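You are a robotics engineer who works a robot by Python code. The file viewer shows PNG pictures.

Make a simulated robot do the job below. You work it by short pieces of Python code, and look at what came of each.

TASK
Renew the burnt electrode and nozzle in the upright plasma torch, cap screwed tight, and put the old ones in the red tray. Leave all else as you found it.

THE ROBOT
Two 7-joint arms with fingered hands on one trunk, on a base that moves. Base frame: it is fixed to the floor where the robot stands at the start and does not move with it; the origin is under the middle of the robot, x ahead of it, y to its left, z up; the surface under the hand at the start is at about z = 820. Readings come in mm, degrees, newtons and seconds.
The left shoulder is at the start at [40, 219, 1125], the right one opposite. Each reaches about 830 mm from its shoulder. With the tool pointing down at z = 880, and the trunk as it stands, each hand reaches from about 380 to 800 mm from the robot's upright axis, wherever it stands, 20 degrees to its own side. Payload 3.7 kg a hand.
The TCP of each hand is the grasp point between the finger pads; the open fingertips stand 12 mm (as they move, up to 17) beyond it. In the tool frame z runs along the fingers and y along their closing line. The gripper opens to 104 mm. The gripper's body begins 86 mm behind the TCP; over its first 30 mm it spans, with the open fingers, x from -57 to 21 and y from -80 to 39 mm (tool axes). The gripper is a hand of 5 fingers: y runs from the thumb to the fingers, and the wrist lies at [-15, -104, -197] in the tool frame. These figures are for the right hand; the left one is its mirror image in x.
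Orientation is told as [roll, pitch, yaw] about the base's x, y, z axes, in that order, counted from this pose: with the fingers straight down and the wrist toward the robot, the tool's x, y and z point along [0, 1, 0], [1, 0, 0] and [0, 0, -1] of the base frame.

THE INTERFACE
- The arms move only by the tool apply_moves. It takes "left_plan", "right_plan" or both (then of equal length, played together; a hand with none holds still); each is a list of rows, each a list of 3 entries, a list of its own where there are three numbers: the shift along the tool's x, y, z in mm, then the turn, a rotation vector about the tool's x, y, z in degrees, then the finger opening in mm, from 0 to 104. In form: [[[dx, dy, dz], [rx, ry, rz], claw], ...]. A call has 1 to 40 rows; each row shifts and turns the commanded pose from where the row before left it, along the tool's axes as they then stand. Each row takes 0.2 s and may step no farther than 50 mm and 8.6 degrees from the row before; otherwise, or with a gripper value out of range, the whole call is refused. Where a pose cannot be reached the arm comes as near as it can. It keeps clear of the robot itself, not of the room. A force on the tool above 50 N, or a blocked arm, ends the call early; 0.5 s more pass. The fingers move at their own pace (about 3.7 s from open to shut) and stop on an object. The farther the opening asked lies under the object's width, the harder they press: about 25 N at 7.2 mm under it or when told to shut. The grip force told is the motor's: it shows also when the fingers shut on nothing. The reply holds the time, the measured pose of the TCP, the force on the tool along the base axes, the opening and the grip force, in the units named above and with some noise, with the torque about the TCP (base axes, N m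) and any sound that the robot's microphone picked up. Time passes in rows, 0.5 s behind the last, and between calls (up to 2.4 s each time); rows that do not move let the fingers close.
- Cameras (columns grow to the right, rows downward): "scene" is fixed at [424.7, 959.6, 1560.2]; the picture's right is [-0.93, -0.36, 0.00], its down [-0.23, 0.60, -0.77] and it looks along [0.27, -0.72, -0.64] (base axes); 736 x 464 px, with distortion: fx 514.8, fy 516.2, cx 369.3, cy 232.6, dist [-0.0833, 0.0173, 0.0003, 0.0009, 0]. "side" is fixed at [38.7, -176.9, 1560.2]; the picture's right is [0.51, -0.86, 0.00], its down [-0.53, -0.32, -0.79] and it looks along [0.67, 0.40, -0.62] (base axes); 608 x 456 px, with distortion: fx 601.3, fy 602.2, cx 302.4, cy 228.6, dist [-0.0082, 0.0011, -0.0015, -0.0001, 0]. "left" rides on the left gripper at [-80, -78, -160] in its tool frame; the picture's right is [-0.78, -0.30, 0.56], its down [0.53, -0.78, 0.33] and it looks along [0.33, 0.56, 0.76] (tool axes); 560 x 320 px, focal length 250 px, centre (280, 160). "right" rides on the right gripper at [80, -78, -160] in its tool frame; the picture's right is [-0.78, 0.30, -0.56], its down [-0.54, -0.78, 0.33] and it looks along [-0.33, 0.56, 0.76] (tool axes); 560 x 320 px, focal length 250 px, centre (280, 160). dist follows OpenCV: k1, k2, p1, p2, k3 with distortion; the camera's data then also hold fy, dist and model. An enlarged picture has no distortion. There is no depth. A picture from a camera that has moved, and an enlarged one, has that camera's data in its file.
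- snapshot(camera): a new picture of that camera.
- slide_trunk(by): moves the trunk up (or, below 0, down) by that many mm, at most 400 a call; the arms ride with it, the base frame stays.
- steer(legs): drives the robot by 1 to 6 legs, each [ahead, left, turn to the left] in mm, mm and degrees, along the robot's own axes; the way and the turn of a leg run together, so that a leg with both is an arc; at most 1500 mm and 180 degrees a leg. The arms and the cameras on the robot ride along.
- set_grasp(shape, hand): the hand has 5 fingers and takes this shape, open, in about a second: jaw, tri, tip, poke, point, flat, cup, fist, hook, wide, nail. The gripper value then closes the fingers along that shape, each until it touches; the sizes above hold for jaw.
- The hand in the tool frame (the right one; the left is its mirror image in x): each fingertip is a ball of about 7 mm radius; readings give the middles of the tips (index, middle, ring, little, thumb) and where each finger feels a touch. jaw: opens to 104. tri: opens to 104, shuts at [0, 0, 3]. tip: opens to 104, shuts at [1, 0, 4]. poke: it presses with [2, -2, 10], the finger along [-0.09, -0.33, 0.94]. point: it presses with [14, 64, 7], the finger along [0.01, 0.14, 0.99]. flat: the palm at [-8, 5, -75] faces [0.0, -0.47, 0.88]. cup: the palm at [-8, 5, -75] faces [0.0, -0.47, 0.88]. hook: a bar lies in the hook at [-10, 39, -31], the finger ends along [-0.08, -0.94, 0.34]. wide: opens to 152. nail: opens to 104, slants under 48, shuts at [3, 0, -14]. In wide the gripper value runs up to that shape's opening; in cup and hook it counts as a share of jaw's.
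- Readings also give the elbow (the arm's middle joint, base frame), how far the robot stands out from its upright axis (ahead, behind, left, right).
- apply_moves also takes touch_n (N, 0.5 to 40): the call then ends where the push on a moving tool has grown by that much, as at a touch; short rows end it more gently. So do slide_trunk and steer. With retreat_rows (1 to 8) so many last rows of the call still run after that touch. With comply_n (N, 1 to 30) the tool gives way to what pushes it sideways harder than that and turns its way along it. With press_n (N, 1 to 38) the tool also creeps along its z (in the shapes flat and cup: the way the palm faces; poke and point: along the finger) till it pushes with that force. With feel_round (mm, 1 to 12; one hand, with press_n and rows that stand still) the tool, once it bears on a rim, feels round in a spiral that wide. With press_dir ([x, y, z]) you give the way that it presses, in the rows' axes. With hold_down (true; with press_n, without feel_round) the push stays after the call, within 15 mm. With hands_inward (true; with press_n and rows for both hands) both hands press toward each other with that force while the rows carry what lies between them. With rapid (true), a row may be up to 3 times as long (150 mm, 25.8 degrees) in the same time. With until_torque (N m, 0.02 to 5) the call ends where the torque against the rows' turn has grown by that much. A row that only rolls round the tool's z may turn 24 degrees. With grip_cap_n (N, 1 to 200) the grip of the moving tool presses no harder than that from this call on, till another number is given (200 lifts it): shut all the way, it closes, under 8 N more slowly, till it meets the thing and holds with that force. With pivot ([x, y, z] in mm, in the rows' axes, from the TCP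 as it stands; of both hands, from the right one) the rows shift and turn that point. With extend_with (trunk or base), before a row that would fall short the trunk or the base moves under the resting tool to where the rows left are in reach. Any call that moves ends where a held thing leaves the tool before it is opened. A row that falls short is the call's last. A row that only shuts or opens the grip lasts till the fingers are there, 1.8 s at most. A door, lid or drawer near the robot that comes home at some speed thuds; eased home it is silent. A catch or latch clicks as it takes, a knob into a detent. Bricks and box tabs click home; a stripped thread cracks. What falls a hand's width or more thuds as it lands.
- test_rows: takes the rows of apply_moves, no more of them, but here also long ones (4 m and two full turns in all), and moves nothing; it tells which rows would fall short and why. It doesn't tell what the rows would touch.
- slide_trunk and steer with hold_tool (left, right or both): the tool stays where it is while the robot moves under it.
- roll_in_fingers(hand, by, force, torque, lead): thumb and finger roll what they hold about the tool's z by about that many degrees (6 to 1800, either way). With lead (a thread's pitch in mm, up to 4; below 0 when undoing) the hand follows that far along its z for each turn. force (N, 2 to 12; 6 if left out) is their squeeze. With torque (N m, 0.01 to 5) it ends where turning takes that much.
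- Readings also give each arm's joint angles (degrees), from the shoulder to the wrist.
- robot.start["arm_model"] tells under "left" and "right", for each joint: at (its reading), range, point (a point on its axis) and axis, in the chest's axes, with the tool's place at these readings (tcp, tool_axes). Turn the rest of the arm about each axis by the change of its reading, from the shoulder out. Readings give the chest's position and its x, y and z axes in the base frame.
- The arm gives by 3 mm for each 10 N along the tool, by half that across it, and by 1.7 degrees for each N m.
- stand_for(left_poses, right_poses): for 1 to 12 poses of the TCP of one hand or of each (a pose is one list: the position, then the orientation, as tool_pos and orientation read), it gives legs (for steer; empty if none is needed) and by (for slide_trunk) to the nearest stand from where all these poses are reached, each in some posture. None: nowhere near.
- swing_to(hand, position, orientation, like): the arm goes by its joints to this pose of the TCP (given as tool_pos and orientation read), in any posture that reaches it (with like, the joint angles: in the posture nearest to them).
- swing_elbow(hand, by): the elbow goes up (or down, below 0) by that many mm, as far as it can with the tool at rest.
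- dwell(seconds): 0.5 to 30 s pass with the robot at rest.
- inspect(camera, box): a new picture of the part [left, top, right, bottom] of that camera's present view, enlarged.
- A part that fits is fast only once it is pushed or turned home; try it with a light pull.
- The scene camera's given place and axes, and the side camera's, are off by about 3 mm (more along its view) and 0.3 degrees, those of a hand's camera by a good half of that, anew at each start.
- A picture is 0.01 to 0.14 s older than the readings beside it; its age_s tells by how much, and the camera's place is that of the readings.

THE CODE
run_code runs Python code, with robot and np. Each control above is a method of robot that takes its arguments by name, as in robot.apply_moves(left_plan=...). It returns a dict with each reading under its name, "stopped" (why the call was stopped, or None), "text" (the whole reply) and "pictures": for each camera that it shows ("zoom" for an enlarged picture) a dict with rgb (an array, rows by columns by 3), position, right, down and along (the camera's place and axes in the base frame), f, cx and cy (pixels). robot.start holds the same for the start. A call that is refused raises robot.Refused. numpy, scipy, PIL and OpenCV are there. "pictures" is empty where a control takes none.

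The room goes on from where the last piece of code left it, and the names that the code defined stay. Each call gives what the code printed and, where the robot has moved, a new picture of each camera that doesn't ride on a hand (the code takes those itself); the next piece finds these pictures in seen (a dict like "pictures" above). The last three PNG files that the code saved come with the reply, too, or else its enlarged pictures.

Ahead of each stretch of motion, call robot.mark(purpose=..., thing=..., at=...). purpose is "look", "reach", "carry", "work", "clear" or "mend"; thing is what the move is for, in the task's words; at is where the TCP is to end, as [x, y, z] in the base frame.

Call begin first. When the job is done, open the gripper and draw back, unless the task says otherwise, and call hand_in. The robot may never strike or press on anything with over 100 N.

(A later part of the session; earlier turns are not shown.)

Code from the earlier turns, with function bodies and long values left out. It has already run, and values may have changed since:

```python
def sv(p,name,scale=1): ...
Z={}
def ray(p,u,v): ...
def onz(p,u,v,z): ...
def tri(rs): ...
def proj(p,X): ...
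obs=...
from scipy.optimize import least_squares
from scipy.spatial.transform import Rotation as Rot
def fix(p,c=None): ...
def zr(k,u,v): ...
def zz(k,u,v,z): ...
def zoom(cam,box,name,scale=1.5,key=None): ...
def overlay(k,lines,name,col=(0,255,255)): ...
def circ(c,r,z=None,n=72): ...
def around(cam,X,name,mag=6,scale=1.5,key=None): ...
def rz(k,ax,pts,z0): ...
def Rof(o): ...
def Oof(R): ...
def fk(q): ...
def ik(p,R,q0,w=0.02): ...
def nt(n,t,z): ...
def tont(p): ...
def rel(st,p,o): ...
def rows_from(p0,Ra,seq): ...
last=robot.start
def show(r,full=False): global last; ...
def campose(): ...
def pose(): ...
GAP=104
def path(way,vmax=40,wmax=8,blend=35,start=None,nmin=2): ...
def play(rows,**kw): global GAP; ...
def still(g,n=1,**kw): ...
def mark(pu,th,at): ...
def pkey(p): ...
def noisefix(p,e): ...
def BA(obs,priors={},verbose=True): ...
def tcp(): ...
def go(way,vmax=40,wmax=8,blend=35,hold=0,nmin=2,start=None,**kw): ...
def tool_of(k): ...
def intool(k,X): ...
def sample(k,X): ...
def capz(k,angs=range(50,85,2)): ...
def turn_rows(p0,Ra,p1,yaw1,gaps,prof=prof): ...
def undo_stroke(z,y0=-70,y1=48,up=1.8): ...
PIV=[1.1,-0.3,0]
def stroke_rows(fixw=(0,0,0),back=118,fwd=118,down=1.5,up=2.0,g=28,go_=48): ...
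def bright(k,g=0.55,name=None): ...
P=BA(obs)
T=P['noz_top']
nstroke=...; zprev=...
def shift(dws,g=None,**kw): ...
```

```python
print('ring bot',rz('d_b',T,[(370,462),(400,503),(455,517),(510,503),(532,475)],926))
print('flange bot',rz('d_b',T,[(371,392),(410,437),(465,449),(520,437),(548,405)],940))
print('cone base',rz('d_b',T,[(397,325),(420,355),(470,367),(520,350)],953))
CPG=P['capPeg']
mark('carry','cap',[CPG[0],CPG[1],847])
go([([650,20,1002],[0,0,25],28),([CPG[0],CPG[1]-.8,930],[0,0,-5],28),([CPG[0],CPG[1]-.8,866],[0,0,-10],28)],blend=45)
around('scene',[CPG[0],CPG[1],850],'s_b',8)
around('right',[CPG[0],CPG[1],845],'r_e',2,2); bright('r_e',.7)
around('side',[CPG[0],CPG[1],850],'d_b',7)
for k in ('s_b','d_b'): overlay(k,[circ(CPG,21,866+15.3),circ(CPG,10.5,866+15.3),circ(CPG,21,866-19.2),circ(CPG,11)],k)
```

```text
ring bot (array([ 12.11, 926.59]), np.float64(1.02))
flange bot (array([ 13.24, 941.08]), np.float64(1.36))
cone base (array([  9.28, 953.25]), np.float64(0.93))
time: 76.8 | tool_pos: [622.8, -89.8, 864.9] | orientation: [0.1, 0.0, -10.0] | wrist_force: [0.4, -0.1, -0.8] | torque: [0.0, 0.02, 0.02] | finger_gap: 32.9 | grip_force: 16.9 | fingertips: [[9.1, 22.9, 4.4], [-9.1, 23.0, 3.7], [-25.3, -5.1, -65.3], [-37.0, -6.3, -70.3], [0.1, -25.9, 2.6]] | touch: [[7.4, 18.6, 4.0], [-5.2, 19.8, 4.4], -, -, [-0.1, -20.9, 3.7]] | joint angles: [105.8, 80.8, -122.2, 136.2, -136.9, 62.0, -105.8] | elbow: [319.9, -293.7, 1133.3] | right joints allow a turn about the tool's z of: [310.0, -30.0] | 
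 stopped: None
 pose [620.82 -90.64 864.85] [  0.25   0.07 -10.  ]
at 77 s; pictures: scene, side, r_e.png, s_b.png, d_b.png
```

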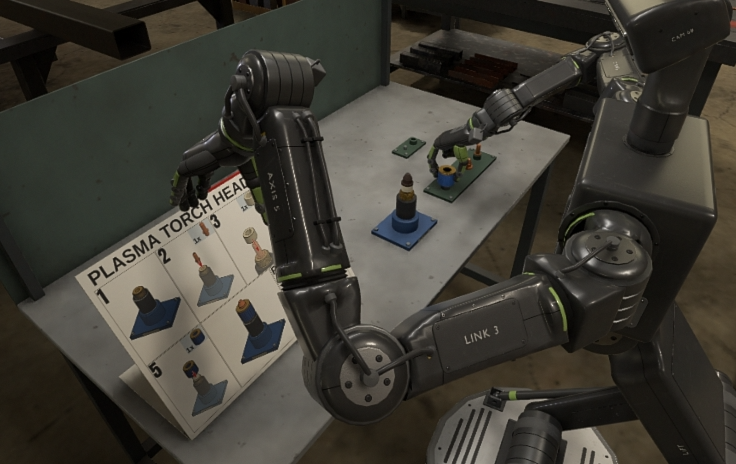

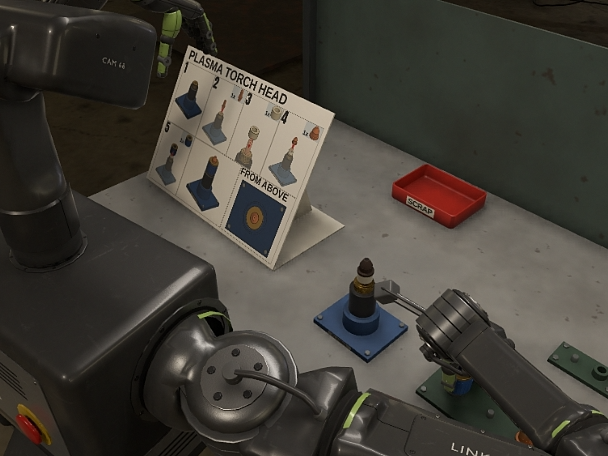

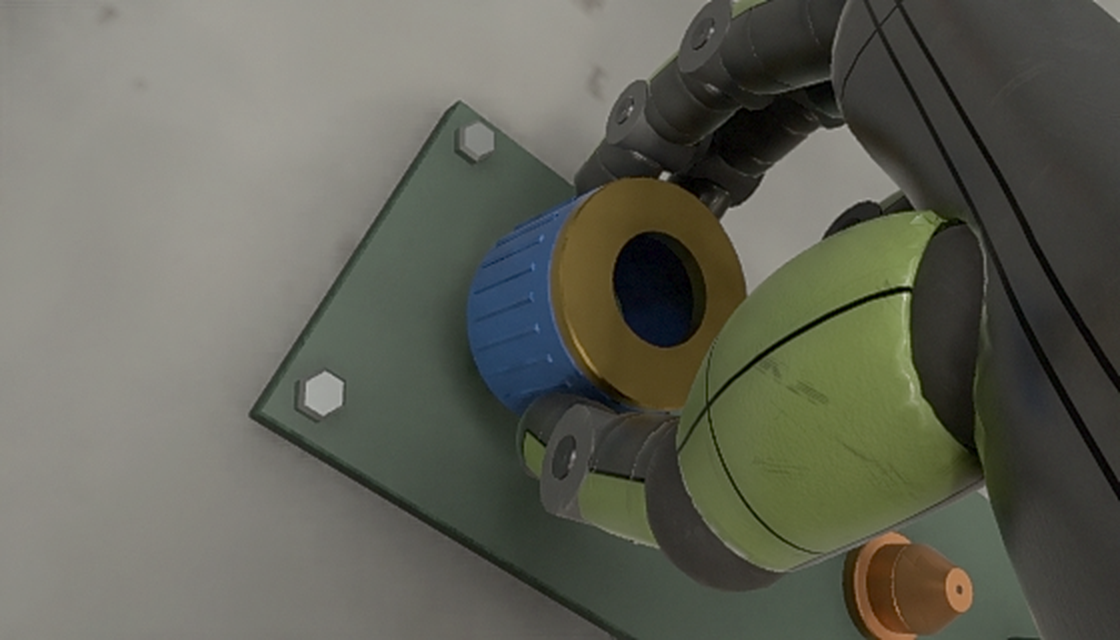

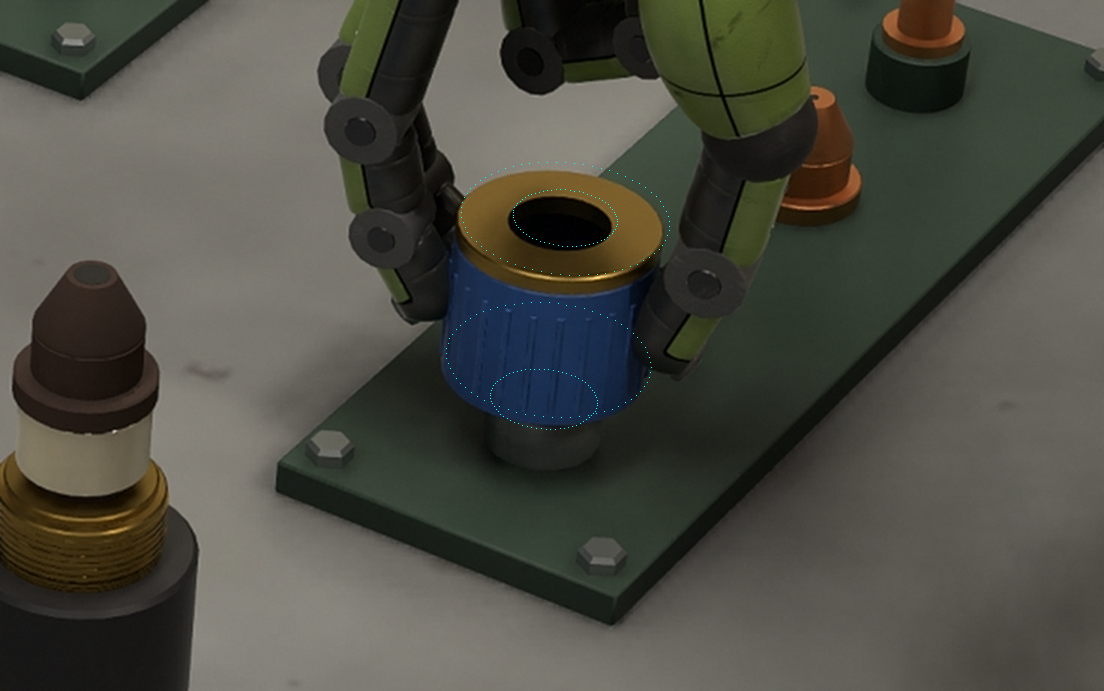

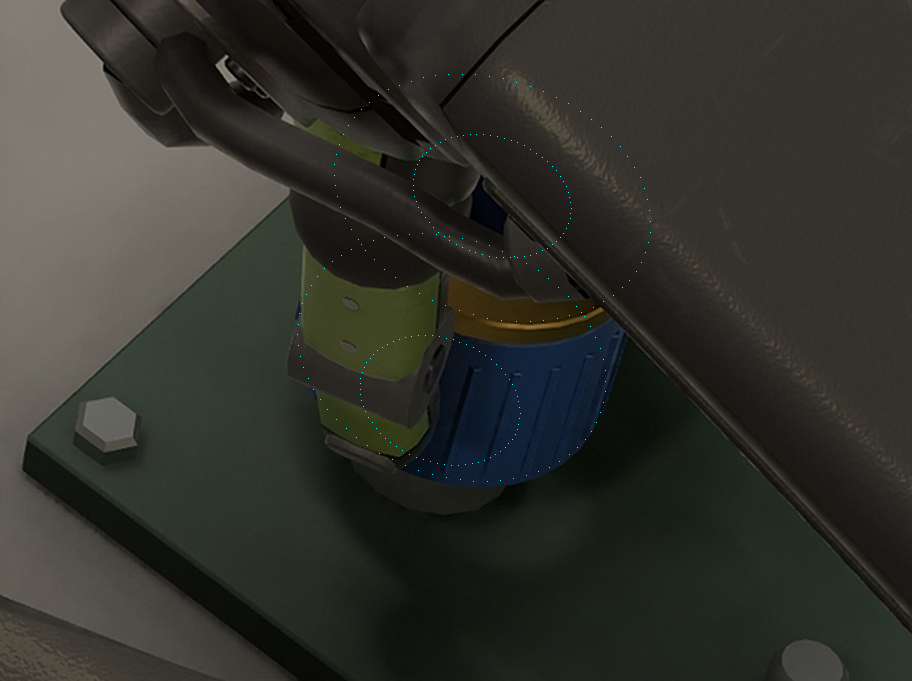

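```python
obs['pA'].append(('r_e',478,140)); obs['pB'].append(('r_e',325,393)); obs['newnoz'].append(('r_e',959,590))
obs['bA'].append(('r_d',42,185)); obs['bD'].append(('r_d',415,202))
obs['newnoz']+=[('s_new',482,394),('d_new',484,296)]; obs['newel'].append(('s_new',638,180))
P2=BA(obs)
shift([[-0.9,0.2,-4],[0,0,-4],[0,0,-4],[0,0,-3],[0,0,-2],[0,0,-1.5],[0,0,-1],[0,0,-1]],touch_n=3)
around('scene',[CPG[0],CPG[1],850],'s_b',8)
around('side',[T[0],T[1],940],'d_t4',9); bright('d_t4',.7)
around('scene',[T[0],T[1],940],'s_t4',11); bright('s_t4',.7)
```

```text
{'scene': array([-1.11, -0.23,  5.05, -0.  ,  0.22,  0.04]), 'side': array([-0.13,  2.91, -1.22,  0.03,  0.07, -0.07]), 'right': array([-1.53, -1.78,  1.28,  0.12,  0.25,  0.12]), 'left': array([-2.35, -0.35, -1.04, -0.06,  0.07,  0.07])} 40.433275473897304
[array([ 0.52, -0.3 ,  0.88, -0.07, -0.08, -0.02]), array([ 0.08,  0.17,  0.19,  0.  ,  0.02, -0.01]), array([ 0.39, -0.09,  0.34,  0.05, -0.06, -0.07]), array([-0.52,  0.19, -1.02,  0.04,  0.06,  0.01]), array([-0.04,  0.09, -0.1 ,  0.  , -0.01, -0.01]), array([-0.79, -0.35, -0.58, -0.02,  0.01,  0.03]), array([-0.17, -0.1 ,  0.23,  0.02, -0.01,  0.01]), array([ 0.58,  0.56,  0.03,  0.01, -0.01,  0.01]), array([-0.05, -0.07,  0.15, -0.  , -0.01,  0.01])]
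{'noz_top': array([668.82,  89.04, 965.51]), 'bA': array([642.1 , 150.32, 832.49]), 'bB': array([614.55,  49.87, 832.51]), 'bC': array([695.84,  27.88, 832.52]), 'capPeg': array([620.34, -89.68, 836.58]), 'ringPeg': array([ 604.47, -147.62,  836.57]), 'newnoz': array([ 589.59, -200.47,  852.21]), 'newel': array([ 575.14, -253.36,  869.22]), 'pA': array([659.42, -66.96, 830.29]), 'pB': array([597.59, -50.3 , 830.26]), 'pC': array([ 597.72, -292.88,  830.26]), 'pD': array([ 535.99, -276.05,  830.27]), 'sp': array([ 769.19, -229.08,  836.59]), 'bD': array([723.22, 128.27, 832.48]), 'lab1': array([1019.24,  158.5 ,  846.04]), 'lab2': array([1020.33,  158.7 ,  825.33]), 'lab3': array([1000.16,   91.14,  846.02]), 'lab4': array([1000.02,   91.05,  826.16])}
time: 78.7 | tool_pos: [619.6, -88.6, 848.4] | orientation: [0.1, 0.0, -9.9] | wrist_force: [0.0, 0.9, 1.1] | torque: [-0.02, 0.02, 0.01] | finger_gap: 32.9 | grip_force: 16.6 | fingertips: [[9.1, 22.9, 4.4], [-9.1, 23.0, 3.7], [-25.3, -5.1, -65.3], [-37.0, -6.3, -70.3], [0.1, -25.9, 2.6]] | touch: [[7.0, 19.5, 4.1], [-6.1, 18.5, 4.0], -, -, [-0.2, -21.7, 2.5]] | joint angles: [102.9, 80.0, -123.2, 135.5, -140.9, 60.3, -103.3] | elbow: [322.7, -294.2, 1132.7] | right joints allow a turn about the tool's z of: [310.0, -40.0] | stopped in row 7 (right hand): the force on the tool changed by as much as was asked; the commanded pose now lies on the row's line, as far along as the tool got | 
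 stopped: stopped in row 7 (right hand): the force on the tool changed by as much as was asked; the commanded pose now lies on the row's line, as far along as the tool got
 pose [620.06 -89.   847.95] [ 0.09  0.02 -9.9 ]
at 79 s; pictures: scene, side, s_b.png, d_t4.png, s_t4.png
```

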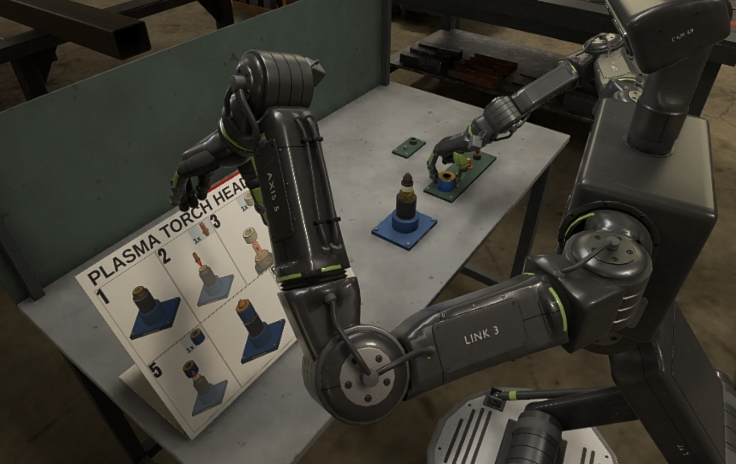

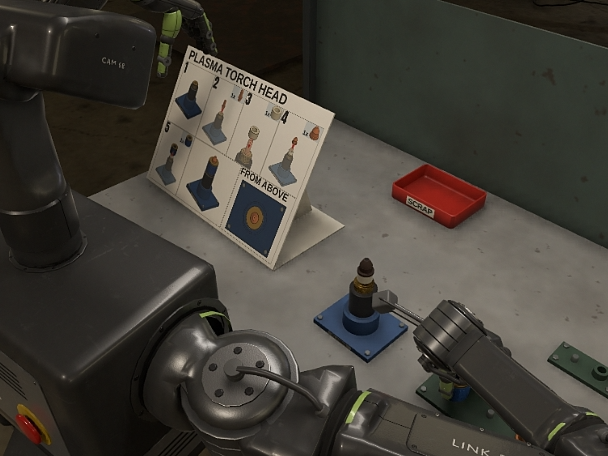

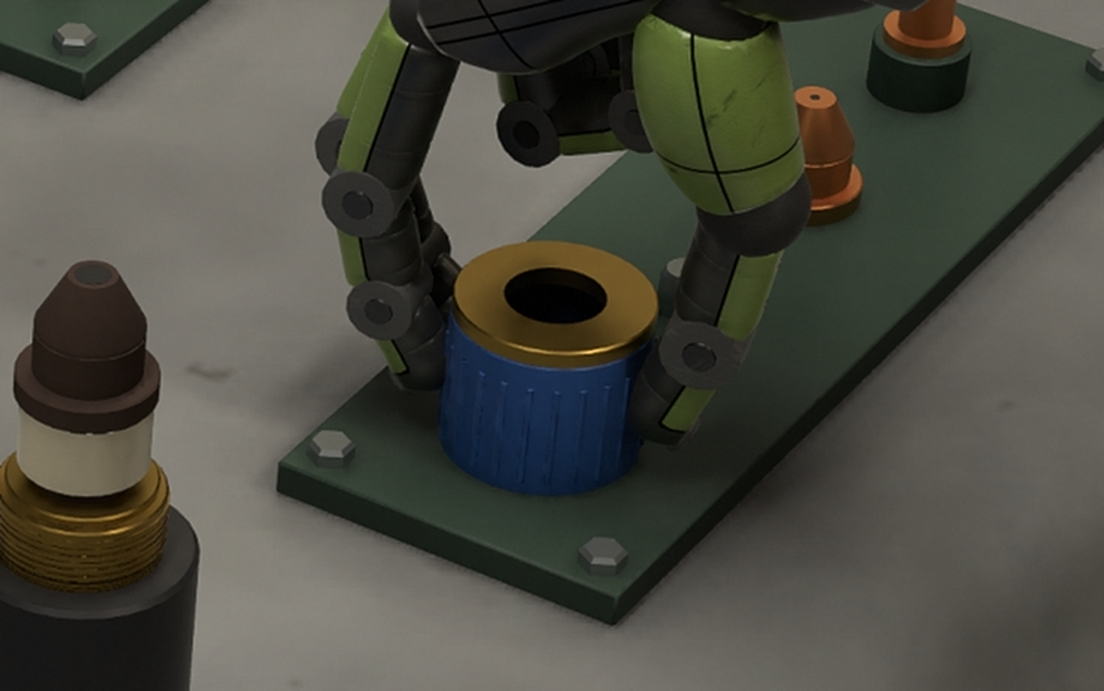

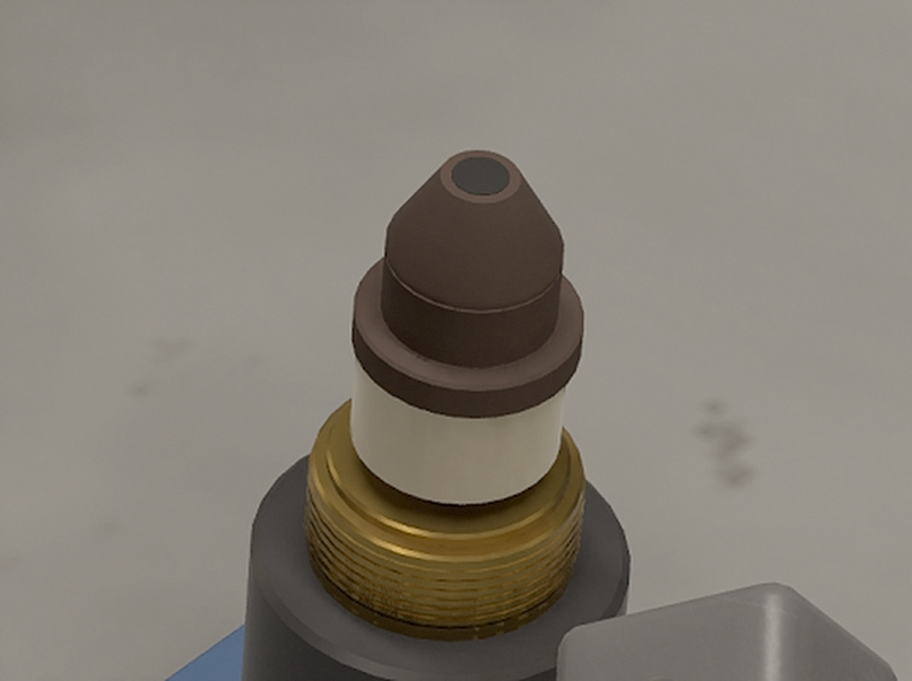

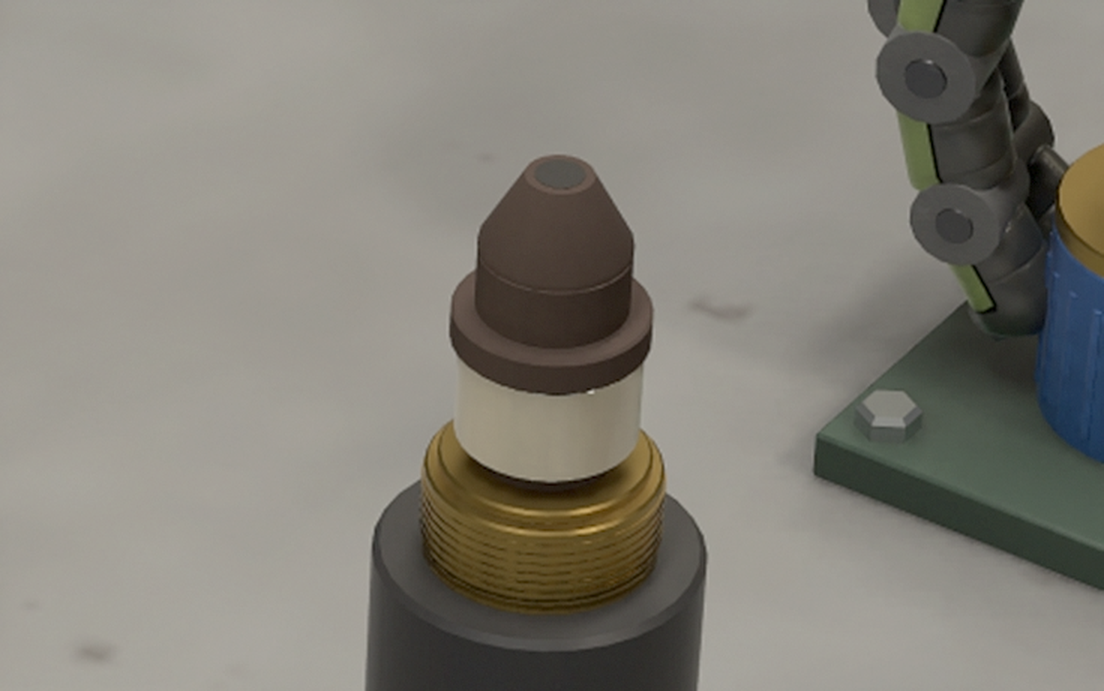

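```python
P=P2; T=P['noz_top']; CPG=P['capPeg']
def fitc(views,x0,r=None):
    def f(x): return [np.linalg.norm(zz(k,u,v,x[2])[:2]-x[:2])-(r or x[3]) for k,pts in views for u,v in pts]
    s=least_squares(f,x0); return s.x,np.abs(s.fun).max().round(2)
NZ=tri([zr('d_t4',481,175),zr('s_t4',560,174)]);print(NZ);NZ=NZ[0]
print('ring bot',fitc([('d_t4',[(352,430),(400,489),(460,504),(520,490),(560,445)]),('s_t4',[(455,435),(500,473),(547,482),(600,473),(638,440)])],[669,89,927,12]))
print('flange bot',fitc([('d_t4',[(352,352),(400,404),(462,418),(530,407),(580,362)]),('s_t4',[(451,342),(495,383),(550,394),(605,386),(650,347)])],[669,89,941,13]))
print('body',fitc([('d_t4',[(252,530),(290,615),(360,658),(430,670),(629,560)]),('s_t4',[(373,548),(420,622),(537,651),(650,630),(706,560)])],[669,89,908,22]))
p0,Ra=tcp()
for dn in (0,40):
  d=nt(dn,dn*.25,0)
  for n_,z_,o in [(1000,860,[0,-35,10]),(1000,860,[0,-35,0]),(1010,852,[0,-30,0]),(1005,852,[0,-25,-5]),(1010,850,[0,-25,0])]:
    way=[([620,-90,1000],[0,0,-10]),([669,89,955],[0,0,-10]),([669,89,1010],[0,0,-10]),(nt(n_-20,340,930),o),(nt(n_,345,z_),o),(nt(n_-20,340,930),o),([669,89,1010],[0,0,-10]),([575,-253,900],[0,0,-10]),([575,-253,850],[0,0,-10]),([669,89,1000],[0,0,-10]),([669,89,935],[0,0,-10]),([669,89,935],[0,0,20]),([669,89,935],[0,0,48]),([669,89,935],[0,0,-20]),([669,89,935],[0,0,-70])]
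    print(dn,n_,z_,o,robot.test_rows(right_plan=rows_from(p0,Ra,[(np.array(p)-d,Rof(o),28) for p,o in way]))['text'].split('\n')[0])
```

```text
(array([669.35,  88.08, 965.23]), [0.04, 0.04])
ring bot (array([669.18,  88.38, 926.23,  11.95]), np.float64(0.21))
flange bot (array([669.24,  88.15, 940.48,  13.07]), np.float64(0.48))
body (array([669.53,  89.7 , 907.53,  21.77]), np.float64(0.94))
0 1000 860 [0, -35, 10] every row is in reach
0 1000 860 [0, -35, 0] right hand would fall short: row 5 (row 5: joint 3, 5 at its end (1 is at the shoulder); short by 22.0 mm and 0.0 degrees; another posture of the arm reaches the last pose; with extend_with the robot looks for a place from which the rows are in reach)
0 1010 852 [0, -30, 0] right hand would fall short: row 5 (row 5: the arm is stretched; short by 7.0 mm and 0.0 degrees; another posture of the arm reaches the last pose; with extend_with the robot looks for a place from which the rows are in reach)
0 1005 852 [0, -25, -5] right hand would fall short: row 5 (row 5: the arm is stretched; short by 15.0 mm and 0.0 degrees; another posture of the arm reaches the last pose; with extend_with the robot looks for a place from which the rows are in reach)
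0 1010 850 [0, -25, 0] right hand would fall short: row 5 (row 5: the arm is stretched; short by 24.0 mm and 0.0 degrees; another posture of the arm reaches the last pose; with extend_with the robot looks for a place from which the rows are in reach)
40 1000 860 [0, -35, 10] right hand would fall short: row 2, 8, 10, 11, 12 (row 2: joint 4 at its end (1 is at the shoulder); short by 167.0 mm and 0.0 degrees; another posture of the arm reaches the last pose; with extend_with the robot looks for a place from which the rows are in reach)
40 1000 860 [0, -35, 0] right hand would fall short: row 2, 4, 5, 6, 8, 10, 11, 12 (row 2: joint 4 at its end (1 is at the shoulder); short by 167.0 mm and 0.0 degrees; another posture of the arm reaches the last pose; with extend_with the robot looks for a place from which the rows are in reach)
40 1010 852 [0, -30, 0] right hand would fall short: row 2, 8, 10, 11, 12 (row 2: joint 4 at its end (1 is at the shoulder); short by 167.0 mm and 0.0 degrees; another posture of the arm reaches the last pose; with extend_with the robot looks for a place from which the rows are in reach)
40 1005 852 [0, -25, -5] right hand would fall short: row 2, 8, 10, 11, 12 (row 2: joint 4 at its end (1 is at the shoulder); short by 167.0 mm and 0.0 degrees; another posture of the arm reaches the last pose; with extend_with the robot looks for a place from which the rows are in reach)
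40 1010 850 [0, -25, 0] right hand would fall short: row 2, 8, 10, 11, 12 (row 2: joint 4 at its end (1 is at the shoulder); short by 167.0 mm and 0.0 degrees; another posture of the arm reaches the last pose; with extend_with the robot looks for a place from which the rows are in reach)
at 79 s; pictures: scene, side
```

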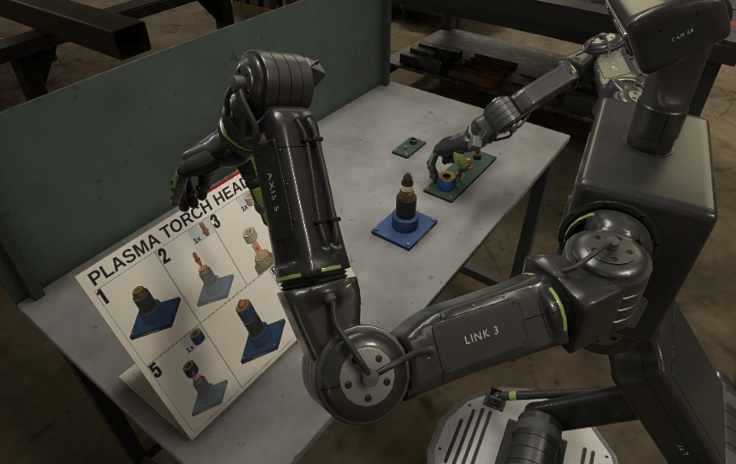

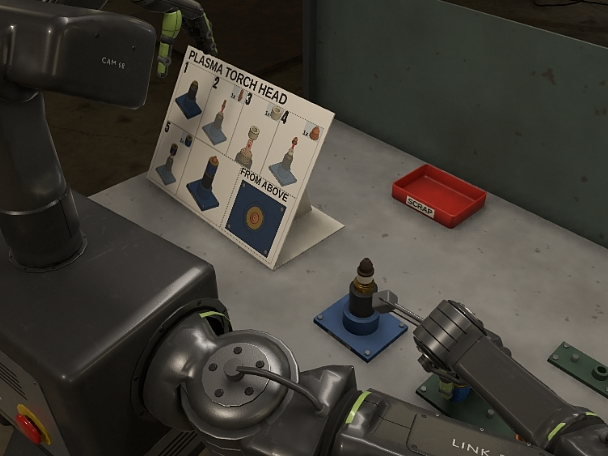

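```python
from scipy import ndimage as ndi
def findbolt(name,cam='right'):
    X=P[name]; k='_b_'+name
    p=robot.snapshot(camera=cam)['pictures'][cam]; p['cam']=cam; q=fix(p); uv=proj(q,X)
    if (X-q['position'])@q['along']<50 or not(8<uv[0]<552 and 8<uv[1]<312): return None
    around(cam,X,None,6,1,key=k)
    g=np.arange(-9,9.01,0.1); gx,gy=np.meshgrid(g,g)
    I=sample(k,np.stack([X[0]+gx,X[1]+gy,np.full_like(gx,X[2])],-1))[...,0]; I=ndi.gaussian_filter(I,2)
    c=np.median(I[80:101,80:101]); bg=np.median(np.r_[I[0],I[-1],I[:,0],I[:,-1]])
    m=np.abs(I-c)<max(4,0.27*abs(c-bg)); m=ndi.binary_opening(m,iterations=5); lab,_=ndi.label(m)
    if lab[90,90]==0: return None
    m=lab==lab[90,90]; area=m.sum()*.01; ev=np.linalg.eigvalsh(np.cov(gx[m],gy[m]))
    if not(30<area<56) or ev[1]/ev[0]>1.2: return None
    Y=np.array([X[0]+gx[m].mean(),X[1]+gy[m].mean(),X[2]])
    return (k,*proj(fix(Z[k]),Y)),X,area
def locate(names=('bA','bB','bC','bD'),extra=(),verbose=True):
    """best tool pose from readings and landmarks"""
    global E
    ms=[m for m in (findbolt(n) for n in names) if m]+[(a,X,0) for a,X in extra]
    p,R=pose(); pm,Rm=tcp(); e0=np.r_[pm-p,np.degrees(Rot.from_matrix(Rm@R.T).as_rotvec())]
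    def f(e):
        r=list((e-e0)/np.array([.5,.5,.5,.06,.06,.06]))
        for (k,u,v),X,_ in ms:
            q=fix(noisefix(Z[k],e)); s=q['scale']
            r+=list((proj(q,X)-[(u+.5)/s-.5,(v+.5)/s-.5])*((X-q['position'])@q['along'])/q['f']/0.18)
        return r
    s=least_squares(f,e0); E=s.x
    out=p+E[:3],Rot.from_rotvec(np.radians(E[3:])).as_matrix()@R
    if verbose: print('located',out[0],Oof(out[1]),'vs mean',pm,[(m[0][0],round(m[2],1)) for m in ms],round(s.cost,1))
    return out
def zre(k,u,v):
    p=Z[k]; p=fix(noisefix(p,E) if p['cam']=='right' else p); s=p['scale']; return ray(p,(u+.5)/s-.5,(v+.5)/s-.5)
CAPPOSE=locate(('pA','pB','pC','pD','bA','bB','bC'))
around('right',[CPG[0],CPG[1],850],None,3,2,key='r_capdown')
mark('clear','cap',[620,-89,890])
p0,Ra=tcp()
GAP=48
rows=[[[0,0,0],[0,0,0],48]]+path([(p0+[0,0,75],[0,0,-10],48),([672,-10,1015],[0,0,-10],40),([NZ[0],NZ[1]-.5,1015],[0,0,-10],32),([NZ[0],NZ[1]-.5,972],[0,0,-10],32)],start=(p0,Ra),blend=35)
print(robot.test_rows(right_plan=rows)['text'].split('\n')[0],len(rows))
```

```text
located [620.73 -89.34 847.71] [ 0.1  -0.   -9.93] vs mean [619.83 -88.8  848.18] [('_b_pA', np.float64(41.8)), ('_b_pB', np.float64(39.9)), ('_b_bB', np.float64(39.3)), ('_b_bC', np.float64(41.2))] 4.7
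every row is in reach 12
at 79 s; pictures: scene, side, 194_zoom.png, 197_zoom.png, 201_zoom.png
```

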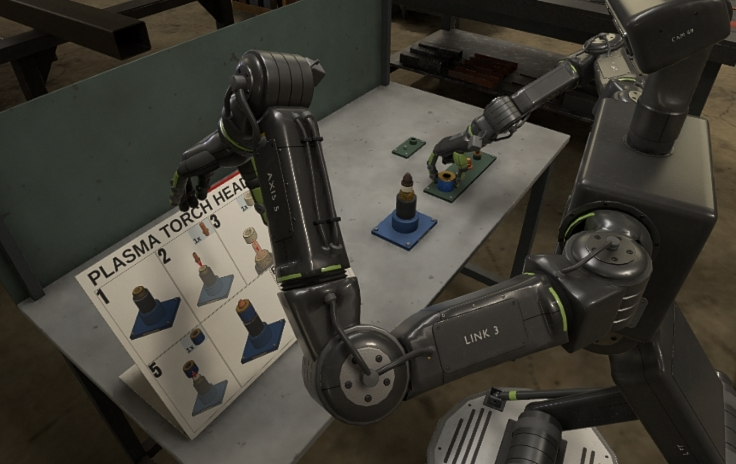

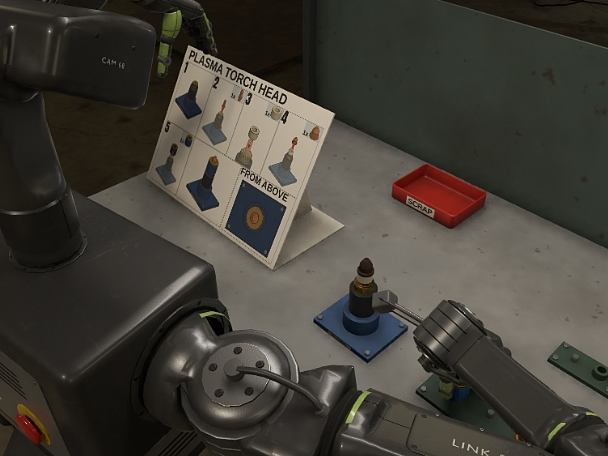

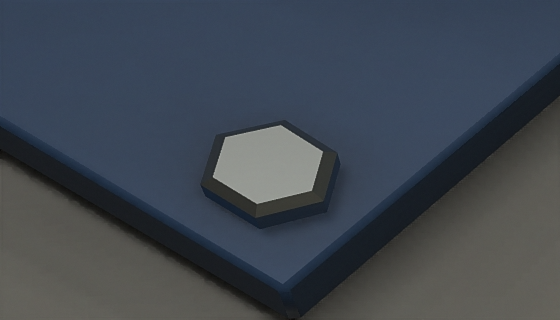

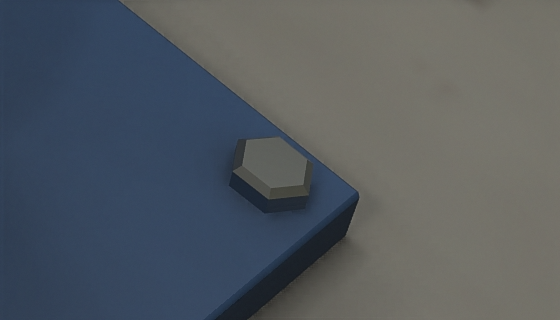

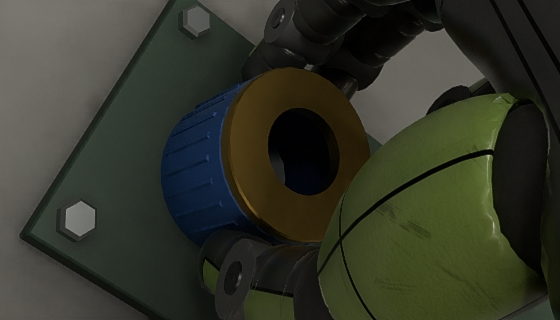

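```python
mark('clear','cap',p0)
still(48)
mark('reach','burnt nozzle',[NZ[0],NZ[1],955])
go([(p0+[0,0,75],[0,0,-10],48),([672,-10,1012],[0,0,-10],40),([NZ[0],NZ[1]-.5,1012],[0,0,-10],30),([NZ[0],NZ[1]-.5,972],[0,0,-10],30)],vmax=34,start=CAPPOSE)
L=locate()
around('right',[T[0],T[1],950],'r_a',3,2); bright('r_a',.7)
around('scene',[T[0],T[1],950],'s_a',11); bright('s_a',.7)
```

```text
time: 80.0 | tool_pos: [620.1, -88.3, 848.2] | orientation: [0.1, 0.1, -10.0] | wrist_force: [-0.6, 0.3, 0.4] | mean force: [-0.02, 0.01, 0.57] | torque: [0.01, -0.02, 0.04] | finger_gap: 48.7 | grip_force: 0.1 | fingertips: [[9.5, 31.7, 3.2], [-8.7, 31.5, 4.4], [-24.7, -6.8, -56.2], [-36.6, -7.9, -63.1], [0.3, -32.1, 3.3]] | joint angles: [102.8, 79.8, -123.2, 135.4, -140.9, 60.4, -103.1] | elbow: [323.3, -294.7, 1129.2] | right joints allow a turn about the tool's z of: [310.0, -40.0] | 
 stopped: None
 pose [621.66 -88.31 847.29] [ 0.23 -0.01 -9.99]
time: 82.9 | tool_pos: [669.1, 88.4, 973.2] | orientation: [0.1, 0.0, -10.0] | wrist_force: [-0.1, -0.1, 0.3] | torque: [0.04, -0.03, 0.01] | finger_gap: 29.0 | grip_force: 0.1 | fingertips: [[8.6, 21.4, 4.3], [-8.7, 21.9, 4.0], [-24.7, -6.8, -56.2], [-36.3, -7.8, -62.4], [-0.1, -23.3, 2.9]] | joint angles: [115.0, 40.3, -107.0, 130.3, -113.2, 80.5, -82.1] | elbow: [494.5, -189.1, 1229.1] | right joints allow a turn about the tool's z of: [290.0, -60.0] | 
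 stopped: None
 pose [669.37  87.7  972.72] [ 0.16  0.04 -9.99]
located [669.7   87.81 972.45] [ 0.12  0.01 -9.98] vs mean [669.24  88.05 972.96] [('_b_bA', np.float64(40.0)), ('_b_bB', np.float64(40.0)), ('_b_bD', np.float64(39.7))] 2.2
at 83 s; pictures: scene, side, r_a.png, s_a.png
```

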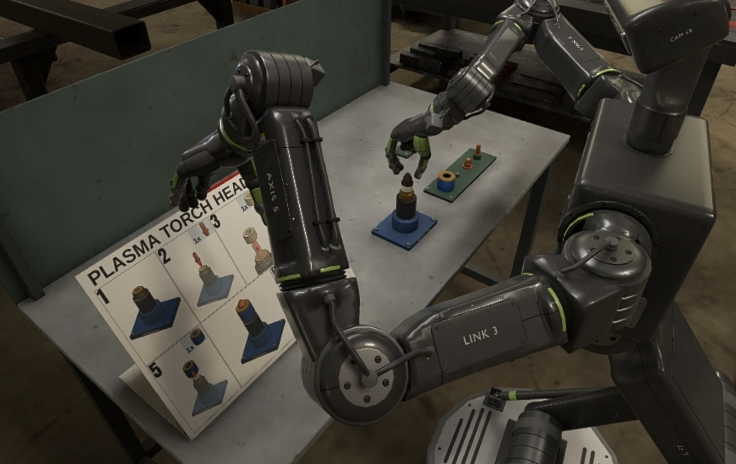

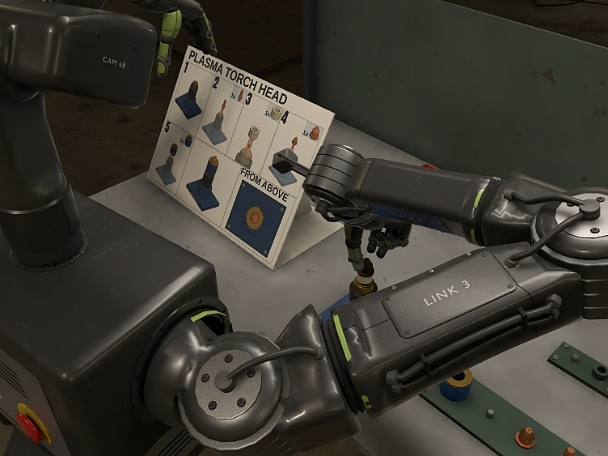

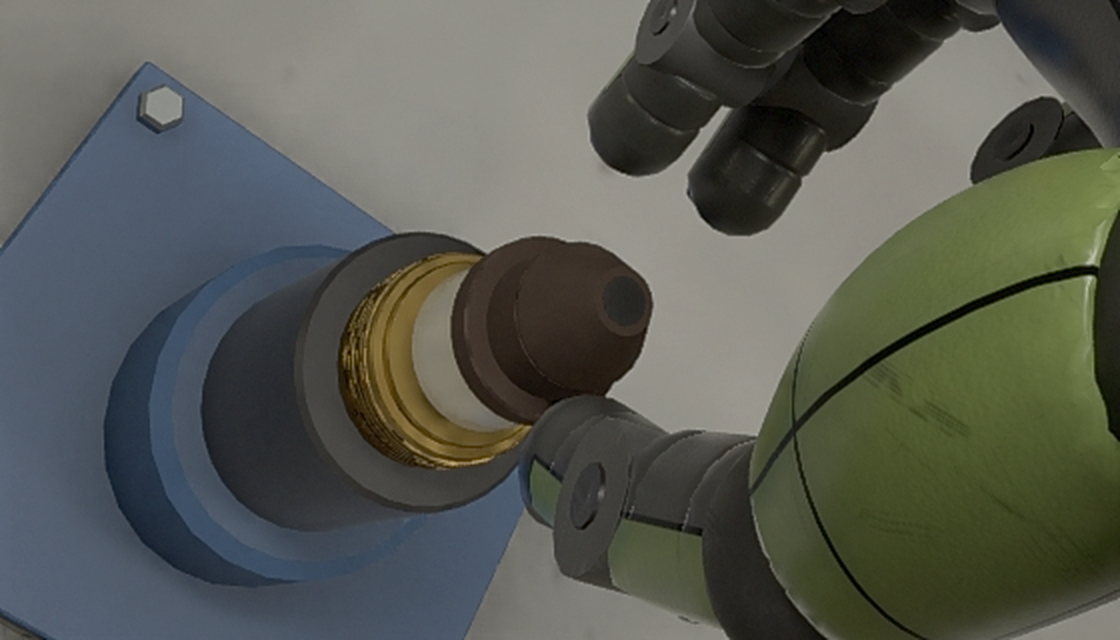

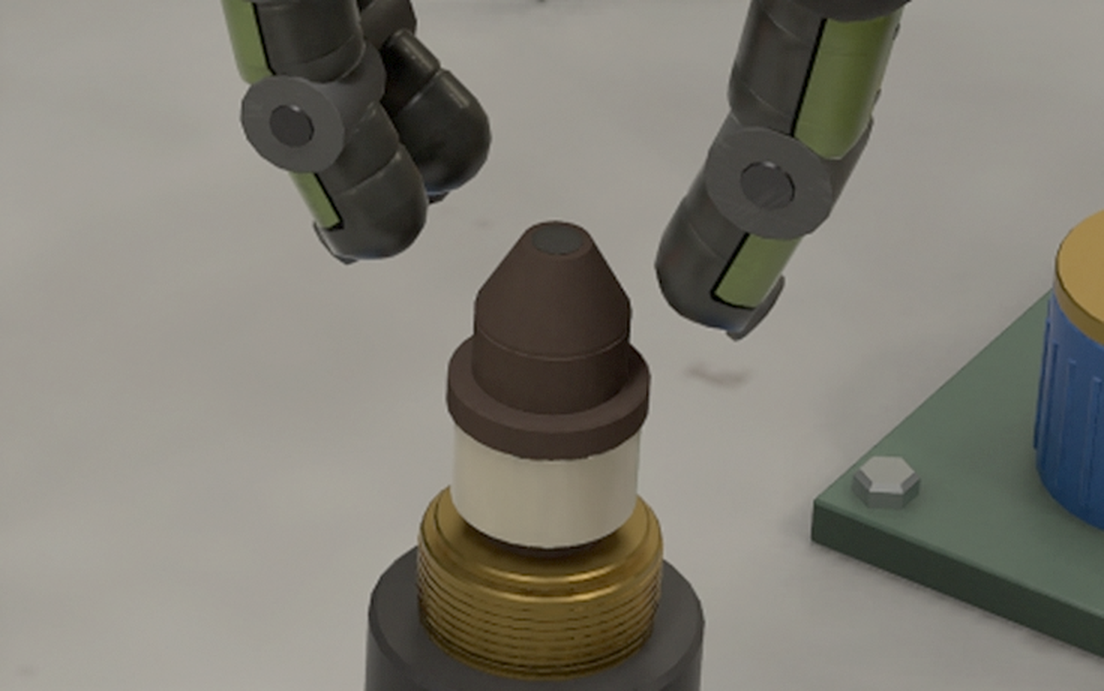

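```python
def inL(X,L_=None):
    L_=L_ or L; return L_[1].T@(np.array(X)-L_[0])
for n,a,b in [('index',(372,206),(638,126)),('middle',(437,140),(742,185)),('thumb',(718,268),(582,455)),('noz',(556,240),(623,301))]:
    X,e=tri([zre('s_a',*a),zre('r_a',*b)]); print(n,X,e,inL(X))
RY=Rof([0,0,-10])
G=np.array([NZ[0],NZ[1],954.8])-RY@[0.2,0.9,0]
mark('reach','burnt nozzle',G)
go([(G,[0,0,-10],26)],vmax=10,start=L)
still(10,1,grip_cap_n=8)
L=locate()
around('right',[T[0],T[1],950],'r_a',4,2); bright('r_a',.7)
around('scene',[T[0],T[1],950],'s_a',11); bright('s_a',.7)
```

```text
index [692.46  92.44 967.57] [0.11, 0.11] [ 8.49 21.62  4.9 ]
middle [689.94  74.52 967.55] [0.26, 0.26] [-9.59 22.25  4.88]
thumb [647.33  92.59 969.19] [0.49, 0.49] [  0.82 -22.86   3.27]
noz [669.03  88.96 965.85] [0.06, 0.06] [ 1.   -0.86  6.61]
time: 84.2 | tool_pos: [667.1, 89.4, 954.7] | orientation: [0.1, 0.0, -9.9] | wrist_force: [0.7, 0.3, 1.2] | torque: [-0.02, -0.01, 0.05] | finger_gap: 26.0 | grip_force: 0.0 | fingertips: [[7.8, 18.8, 2.8], [-8.4, 17.4, 2.7], [-25.4, -7.1, -57.1], [-35.9, -7.3, -62.4], [0.5, -16.5, 2.3]] | joint angles: [112.7, 39.9, -108.4, 131.0, -116.6, 80.1, -80.2] | elbow: [497.0, -189.8, 1219.6] | right joints allow a turn about the tool's z of: [290.0, -60.0] | 
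 stopped: None
 pose [668.98  88.94 955.8 ] [ 0.22 -0.   -9.9 ]
time: 85.4 | tool_pos: [669.2, 89.0, 955.0] | orientation: [0.1, 0.0, -10.0] | wrist_force: [0.1, -0.5, 0.7] | mean force: [0.06, -0.16, 0.65] | torque: [0.01, -0.02, 0.02] | finger_gap: 15.9 | grip_force: 7.7 | fingertips: [[8.3, 13.1, 3.2], [-8.5, 13.6, 3.9], [-25.3, -6.5, -58.4], [-35.6, -8.7, -64.8], [0.1, -14.6, 3.7]] | touch: [[6.2, 8.9, 3.9], [-6.3, 11.2, 10.7], -, -, [1.5, -9.9, 4.0]] | joint angles: [112.8, 39.9, -108.3, 130.9, -116.5, 80.1, -80.2] | elbow: [501.1, -184.8, 1218.8] | right joints allow a turn about the tool's z of: [290.0, -60.0] | 
 stopped: None
 pose [669.09  89.01 956.37] [ 0.22 -0.05 -9.91]
located [668.72  88.77 955.02] [ 0.15 -0.01 -9.95] vs mean [669.15  89.01 955.68] [('_b_bA', np.float64(40.0)), ('_b_bB', np.float64(40.1)), ('_b_bD', np.float64(40.3))] 2.4
at 85 s; pictures: scene, side, r_a.png, s_a.png
```

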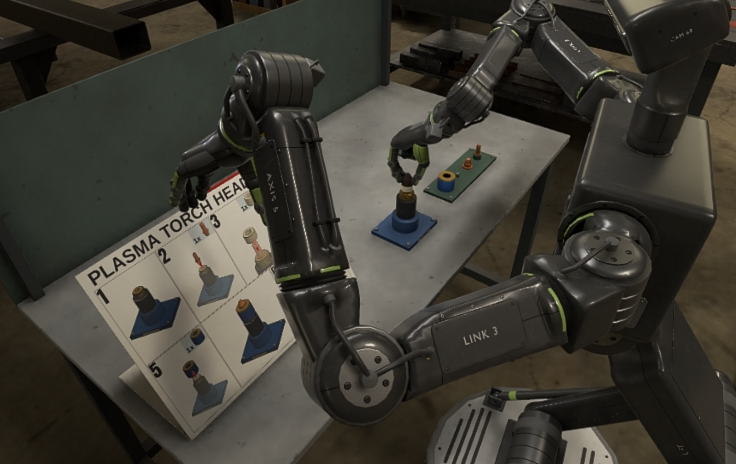

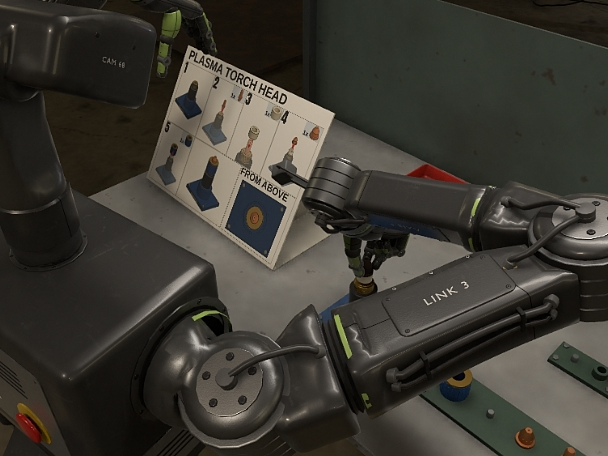

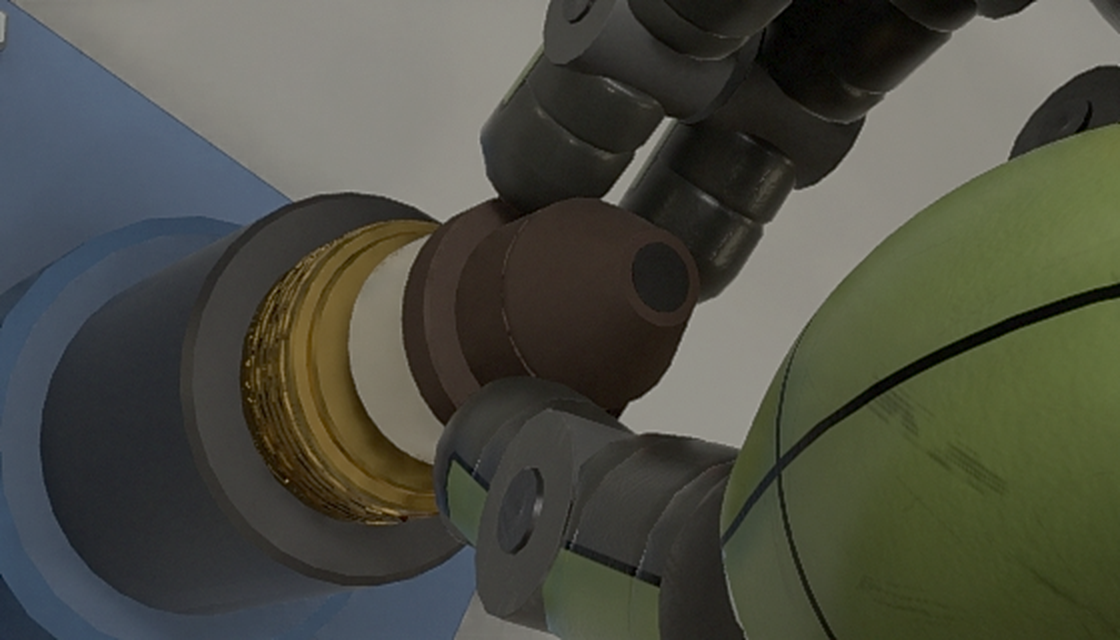

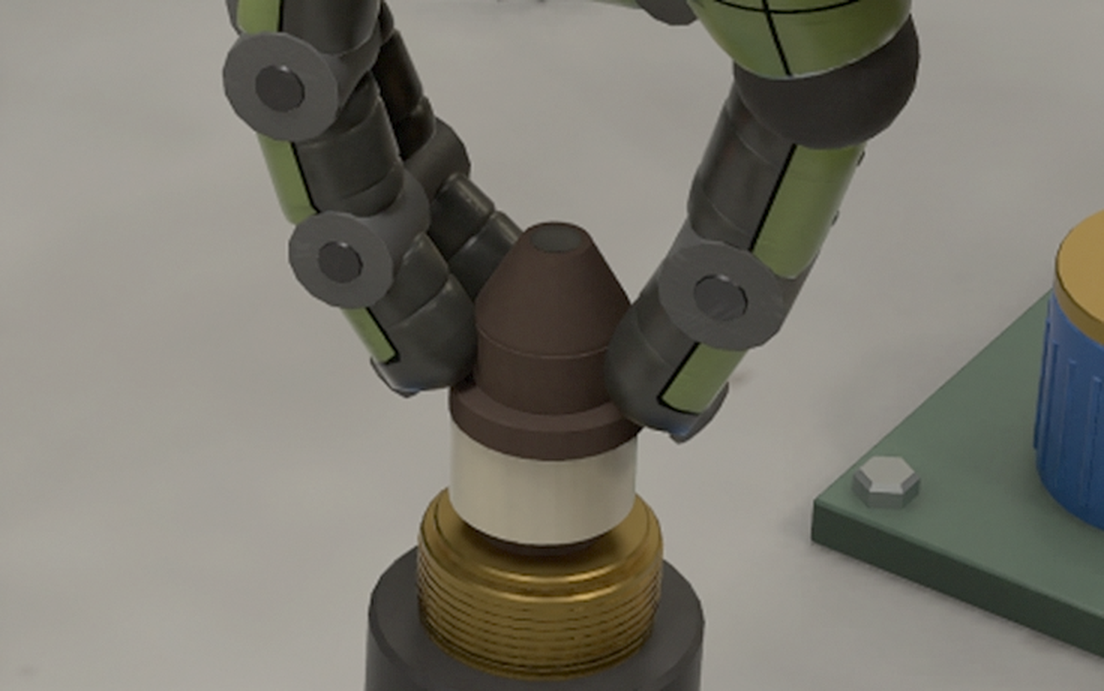

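```python
X,e=tri([zre('s_a',556,238),zre('r_a',660,277)]); print(X,e,inL(X))
mark('carry','burnt nozzle',nt(1000,345,860))
shift([[0,0,3],[0,0,6],[0,0,10],[0,0,12],[0,0,9]])
around('scene',[T[0],T[1],965],'s_a',9); bright('s_a',.7)
around('right',[T[0],T[1],950],'r_a',3,2); bright('r_a',.7)
OT=[0,-35,10]
way=[(nt(640,262,1025),[0,-2,-9],10),(nt(900,325,985),[0,-28,7],10),(nt(990,345,910),OT,10)]
rows=path(way,start=tcp()); print(robot.test_rows(right_plan=rows)['text'])
ST=last['robot x, y, heading']; CHp=np.array(last['chest position']); CHa=np.array(last['chest axes']).T
q=np.array(last['right_joint angles']); p,R=tcp()
for d,w,g in path(way+[(nt(1000,345,860),OT,10)],start=tcp()):
    p=p+R@d; R=R@Rot.from_rotvec(np.radians(w)).as_matrix()
    q,e=ik(CHa.T@(p-CHp),CHa.T@R,q); pts=[CHa@a+CHp for a in fk(q)[2]]
    seg=np.linspace(pts[3],pts[5],30)
    print(tont(p).round(0),round(e,1),q.round(0),'elb',pts[3].round(0),'clear',np.linalg.norm(seg-[669,89,952],axis=1).min().round(0))
```

```text
[668.99  89.42 966.49] [0.02, 0.02] [  0.72   0.16 -11.47]
time: 86.8 | tool_pos: [668.4, 89.8, 995.4] | orientation: [0.1, 0.0, -10.0] | wrist_force: [0.0, -0.4, -0.7] | torque: [-0.01, -0.02, 0.03] | finger_gap: 15.3 | grip_force: 7.8 | fingertips: [[8.1, 12.5, 3.2], [-8.6, 13.1, 5.2], [-25.4, -3.4, -66.1], [-36.8, -5.4, -69.9], [0.4, -15.0, 1.6]] | touch: [[6.3, 9.4, 3.6], [-5.1, 10.9, 9.7], -, -, [0.0, -9.6, 3.7]] | joint angles: [117.1, 40.5, -104.3, 129.4, -109.2, 82.0, -84.2] | elbow: [489.5, -192.0, 1234.9] | right joints allow a turn about the tool's z of: [300.0, -60.0] | 
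 stopped: None
 pose [668.27  89.1  995.23] [ 0.18  0.09 -9.98]
every row is in reach
right fingertips at the last pose, as now bent (base frame): [[1056.0, 81.0, 915.0], [1060.0, 65.0, 914.0], [1009.0, 40.0, 962.0], [1008.0, 28.0, 965.0], [1034.0, 69.0, 900.0]]
[ 630.  262. 1008.] 0.0 [ 118.   40. -104.  127. -108.   82.  -87.] elb [ 487. -190. 1240.] clear 271.0
[ 651.  265. 1023.] 0.0 [ 119.   41. -103.  124. -109.   80.  -91.] elb [ 486. -190. 1242.] clear 276.0
[ 687.  273. 1018.] 0.0 [ 116.   40. -105.  119. -116.   75.  -94.] elb [ 493. -188. 1233.] clear 257.0
[ 724.  282. 1012.] 0.0 [ 113.   39. -106.  114. -121.   70.  -97.] elb [ 501. -185. 1223.] clear 238.0
[ 761.  291. 1006.] 0.0 [ 111.   38. -107.  109. -127.   64.  -99.] elb [ 509. -180. 1212.] clear 221.0
[ 798.  300. 1001.] 0.0 [ 108.   36. -108.  102. -132.   57. -101.] elb [ 519. -173. 1201.] clear 207.0
[835. 309. 995.] 0.0 [ 105.   34. -108.   95. -136.   50. -103.] elb [ 529. -165. 1189.] clear 198.0
[872. 318. 989.] 0.0 [ 102.   32. -108.   87. -140.   43. -104.] elb [ 540. -153. 1176.] clear 193.0
[906. 326. 977.] 0.0 [  98.   29. -108.   78. -145.   35. -104.] elb [ 551. -139. 1158.] clear 189.0
[936. 333. 955.] 0.0 [  93.   25. -107.   68. -149.   29. -104.] elb [ 563. -121. 1135.] clear 180.0
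[965. 339. 931.] 0.0 [  88.   20. -105.   56. -153.   21. -103.] elb [ 574.  -97. 1108.] clear 168.0
[989. 344. 904.] 0.0 [  82.   14. -102.   41. -158.   12. -103.] elb [ 581.  -65. 1079.] clear 149.0
[997. 345. 875.] 0.0 [  78.    9. -101.   30. -159.    6. -103.] elb [ 584.  -37. 1058.] clear 127.0
[1000.  345.  860.] 0.0 [  77.    5. -103.   22. -158.    2. -103.] elb [ 584.  -17. 1047.] clear 112.0
at 87 s; pictures: scene, side, s_a.png, r_a.png
```

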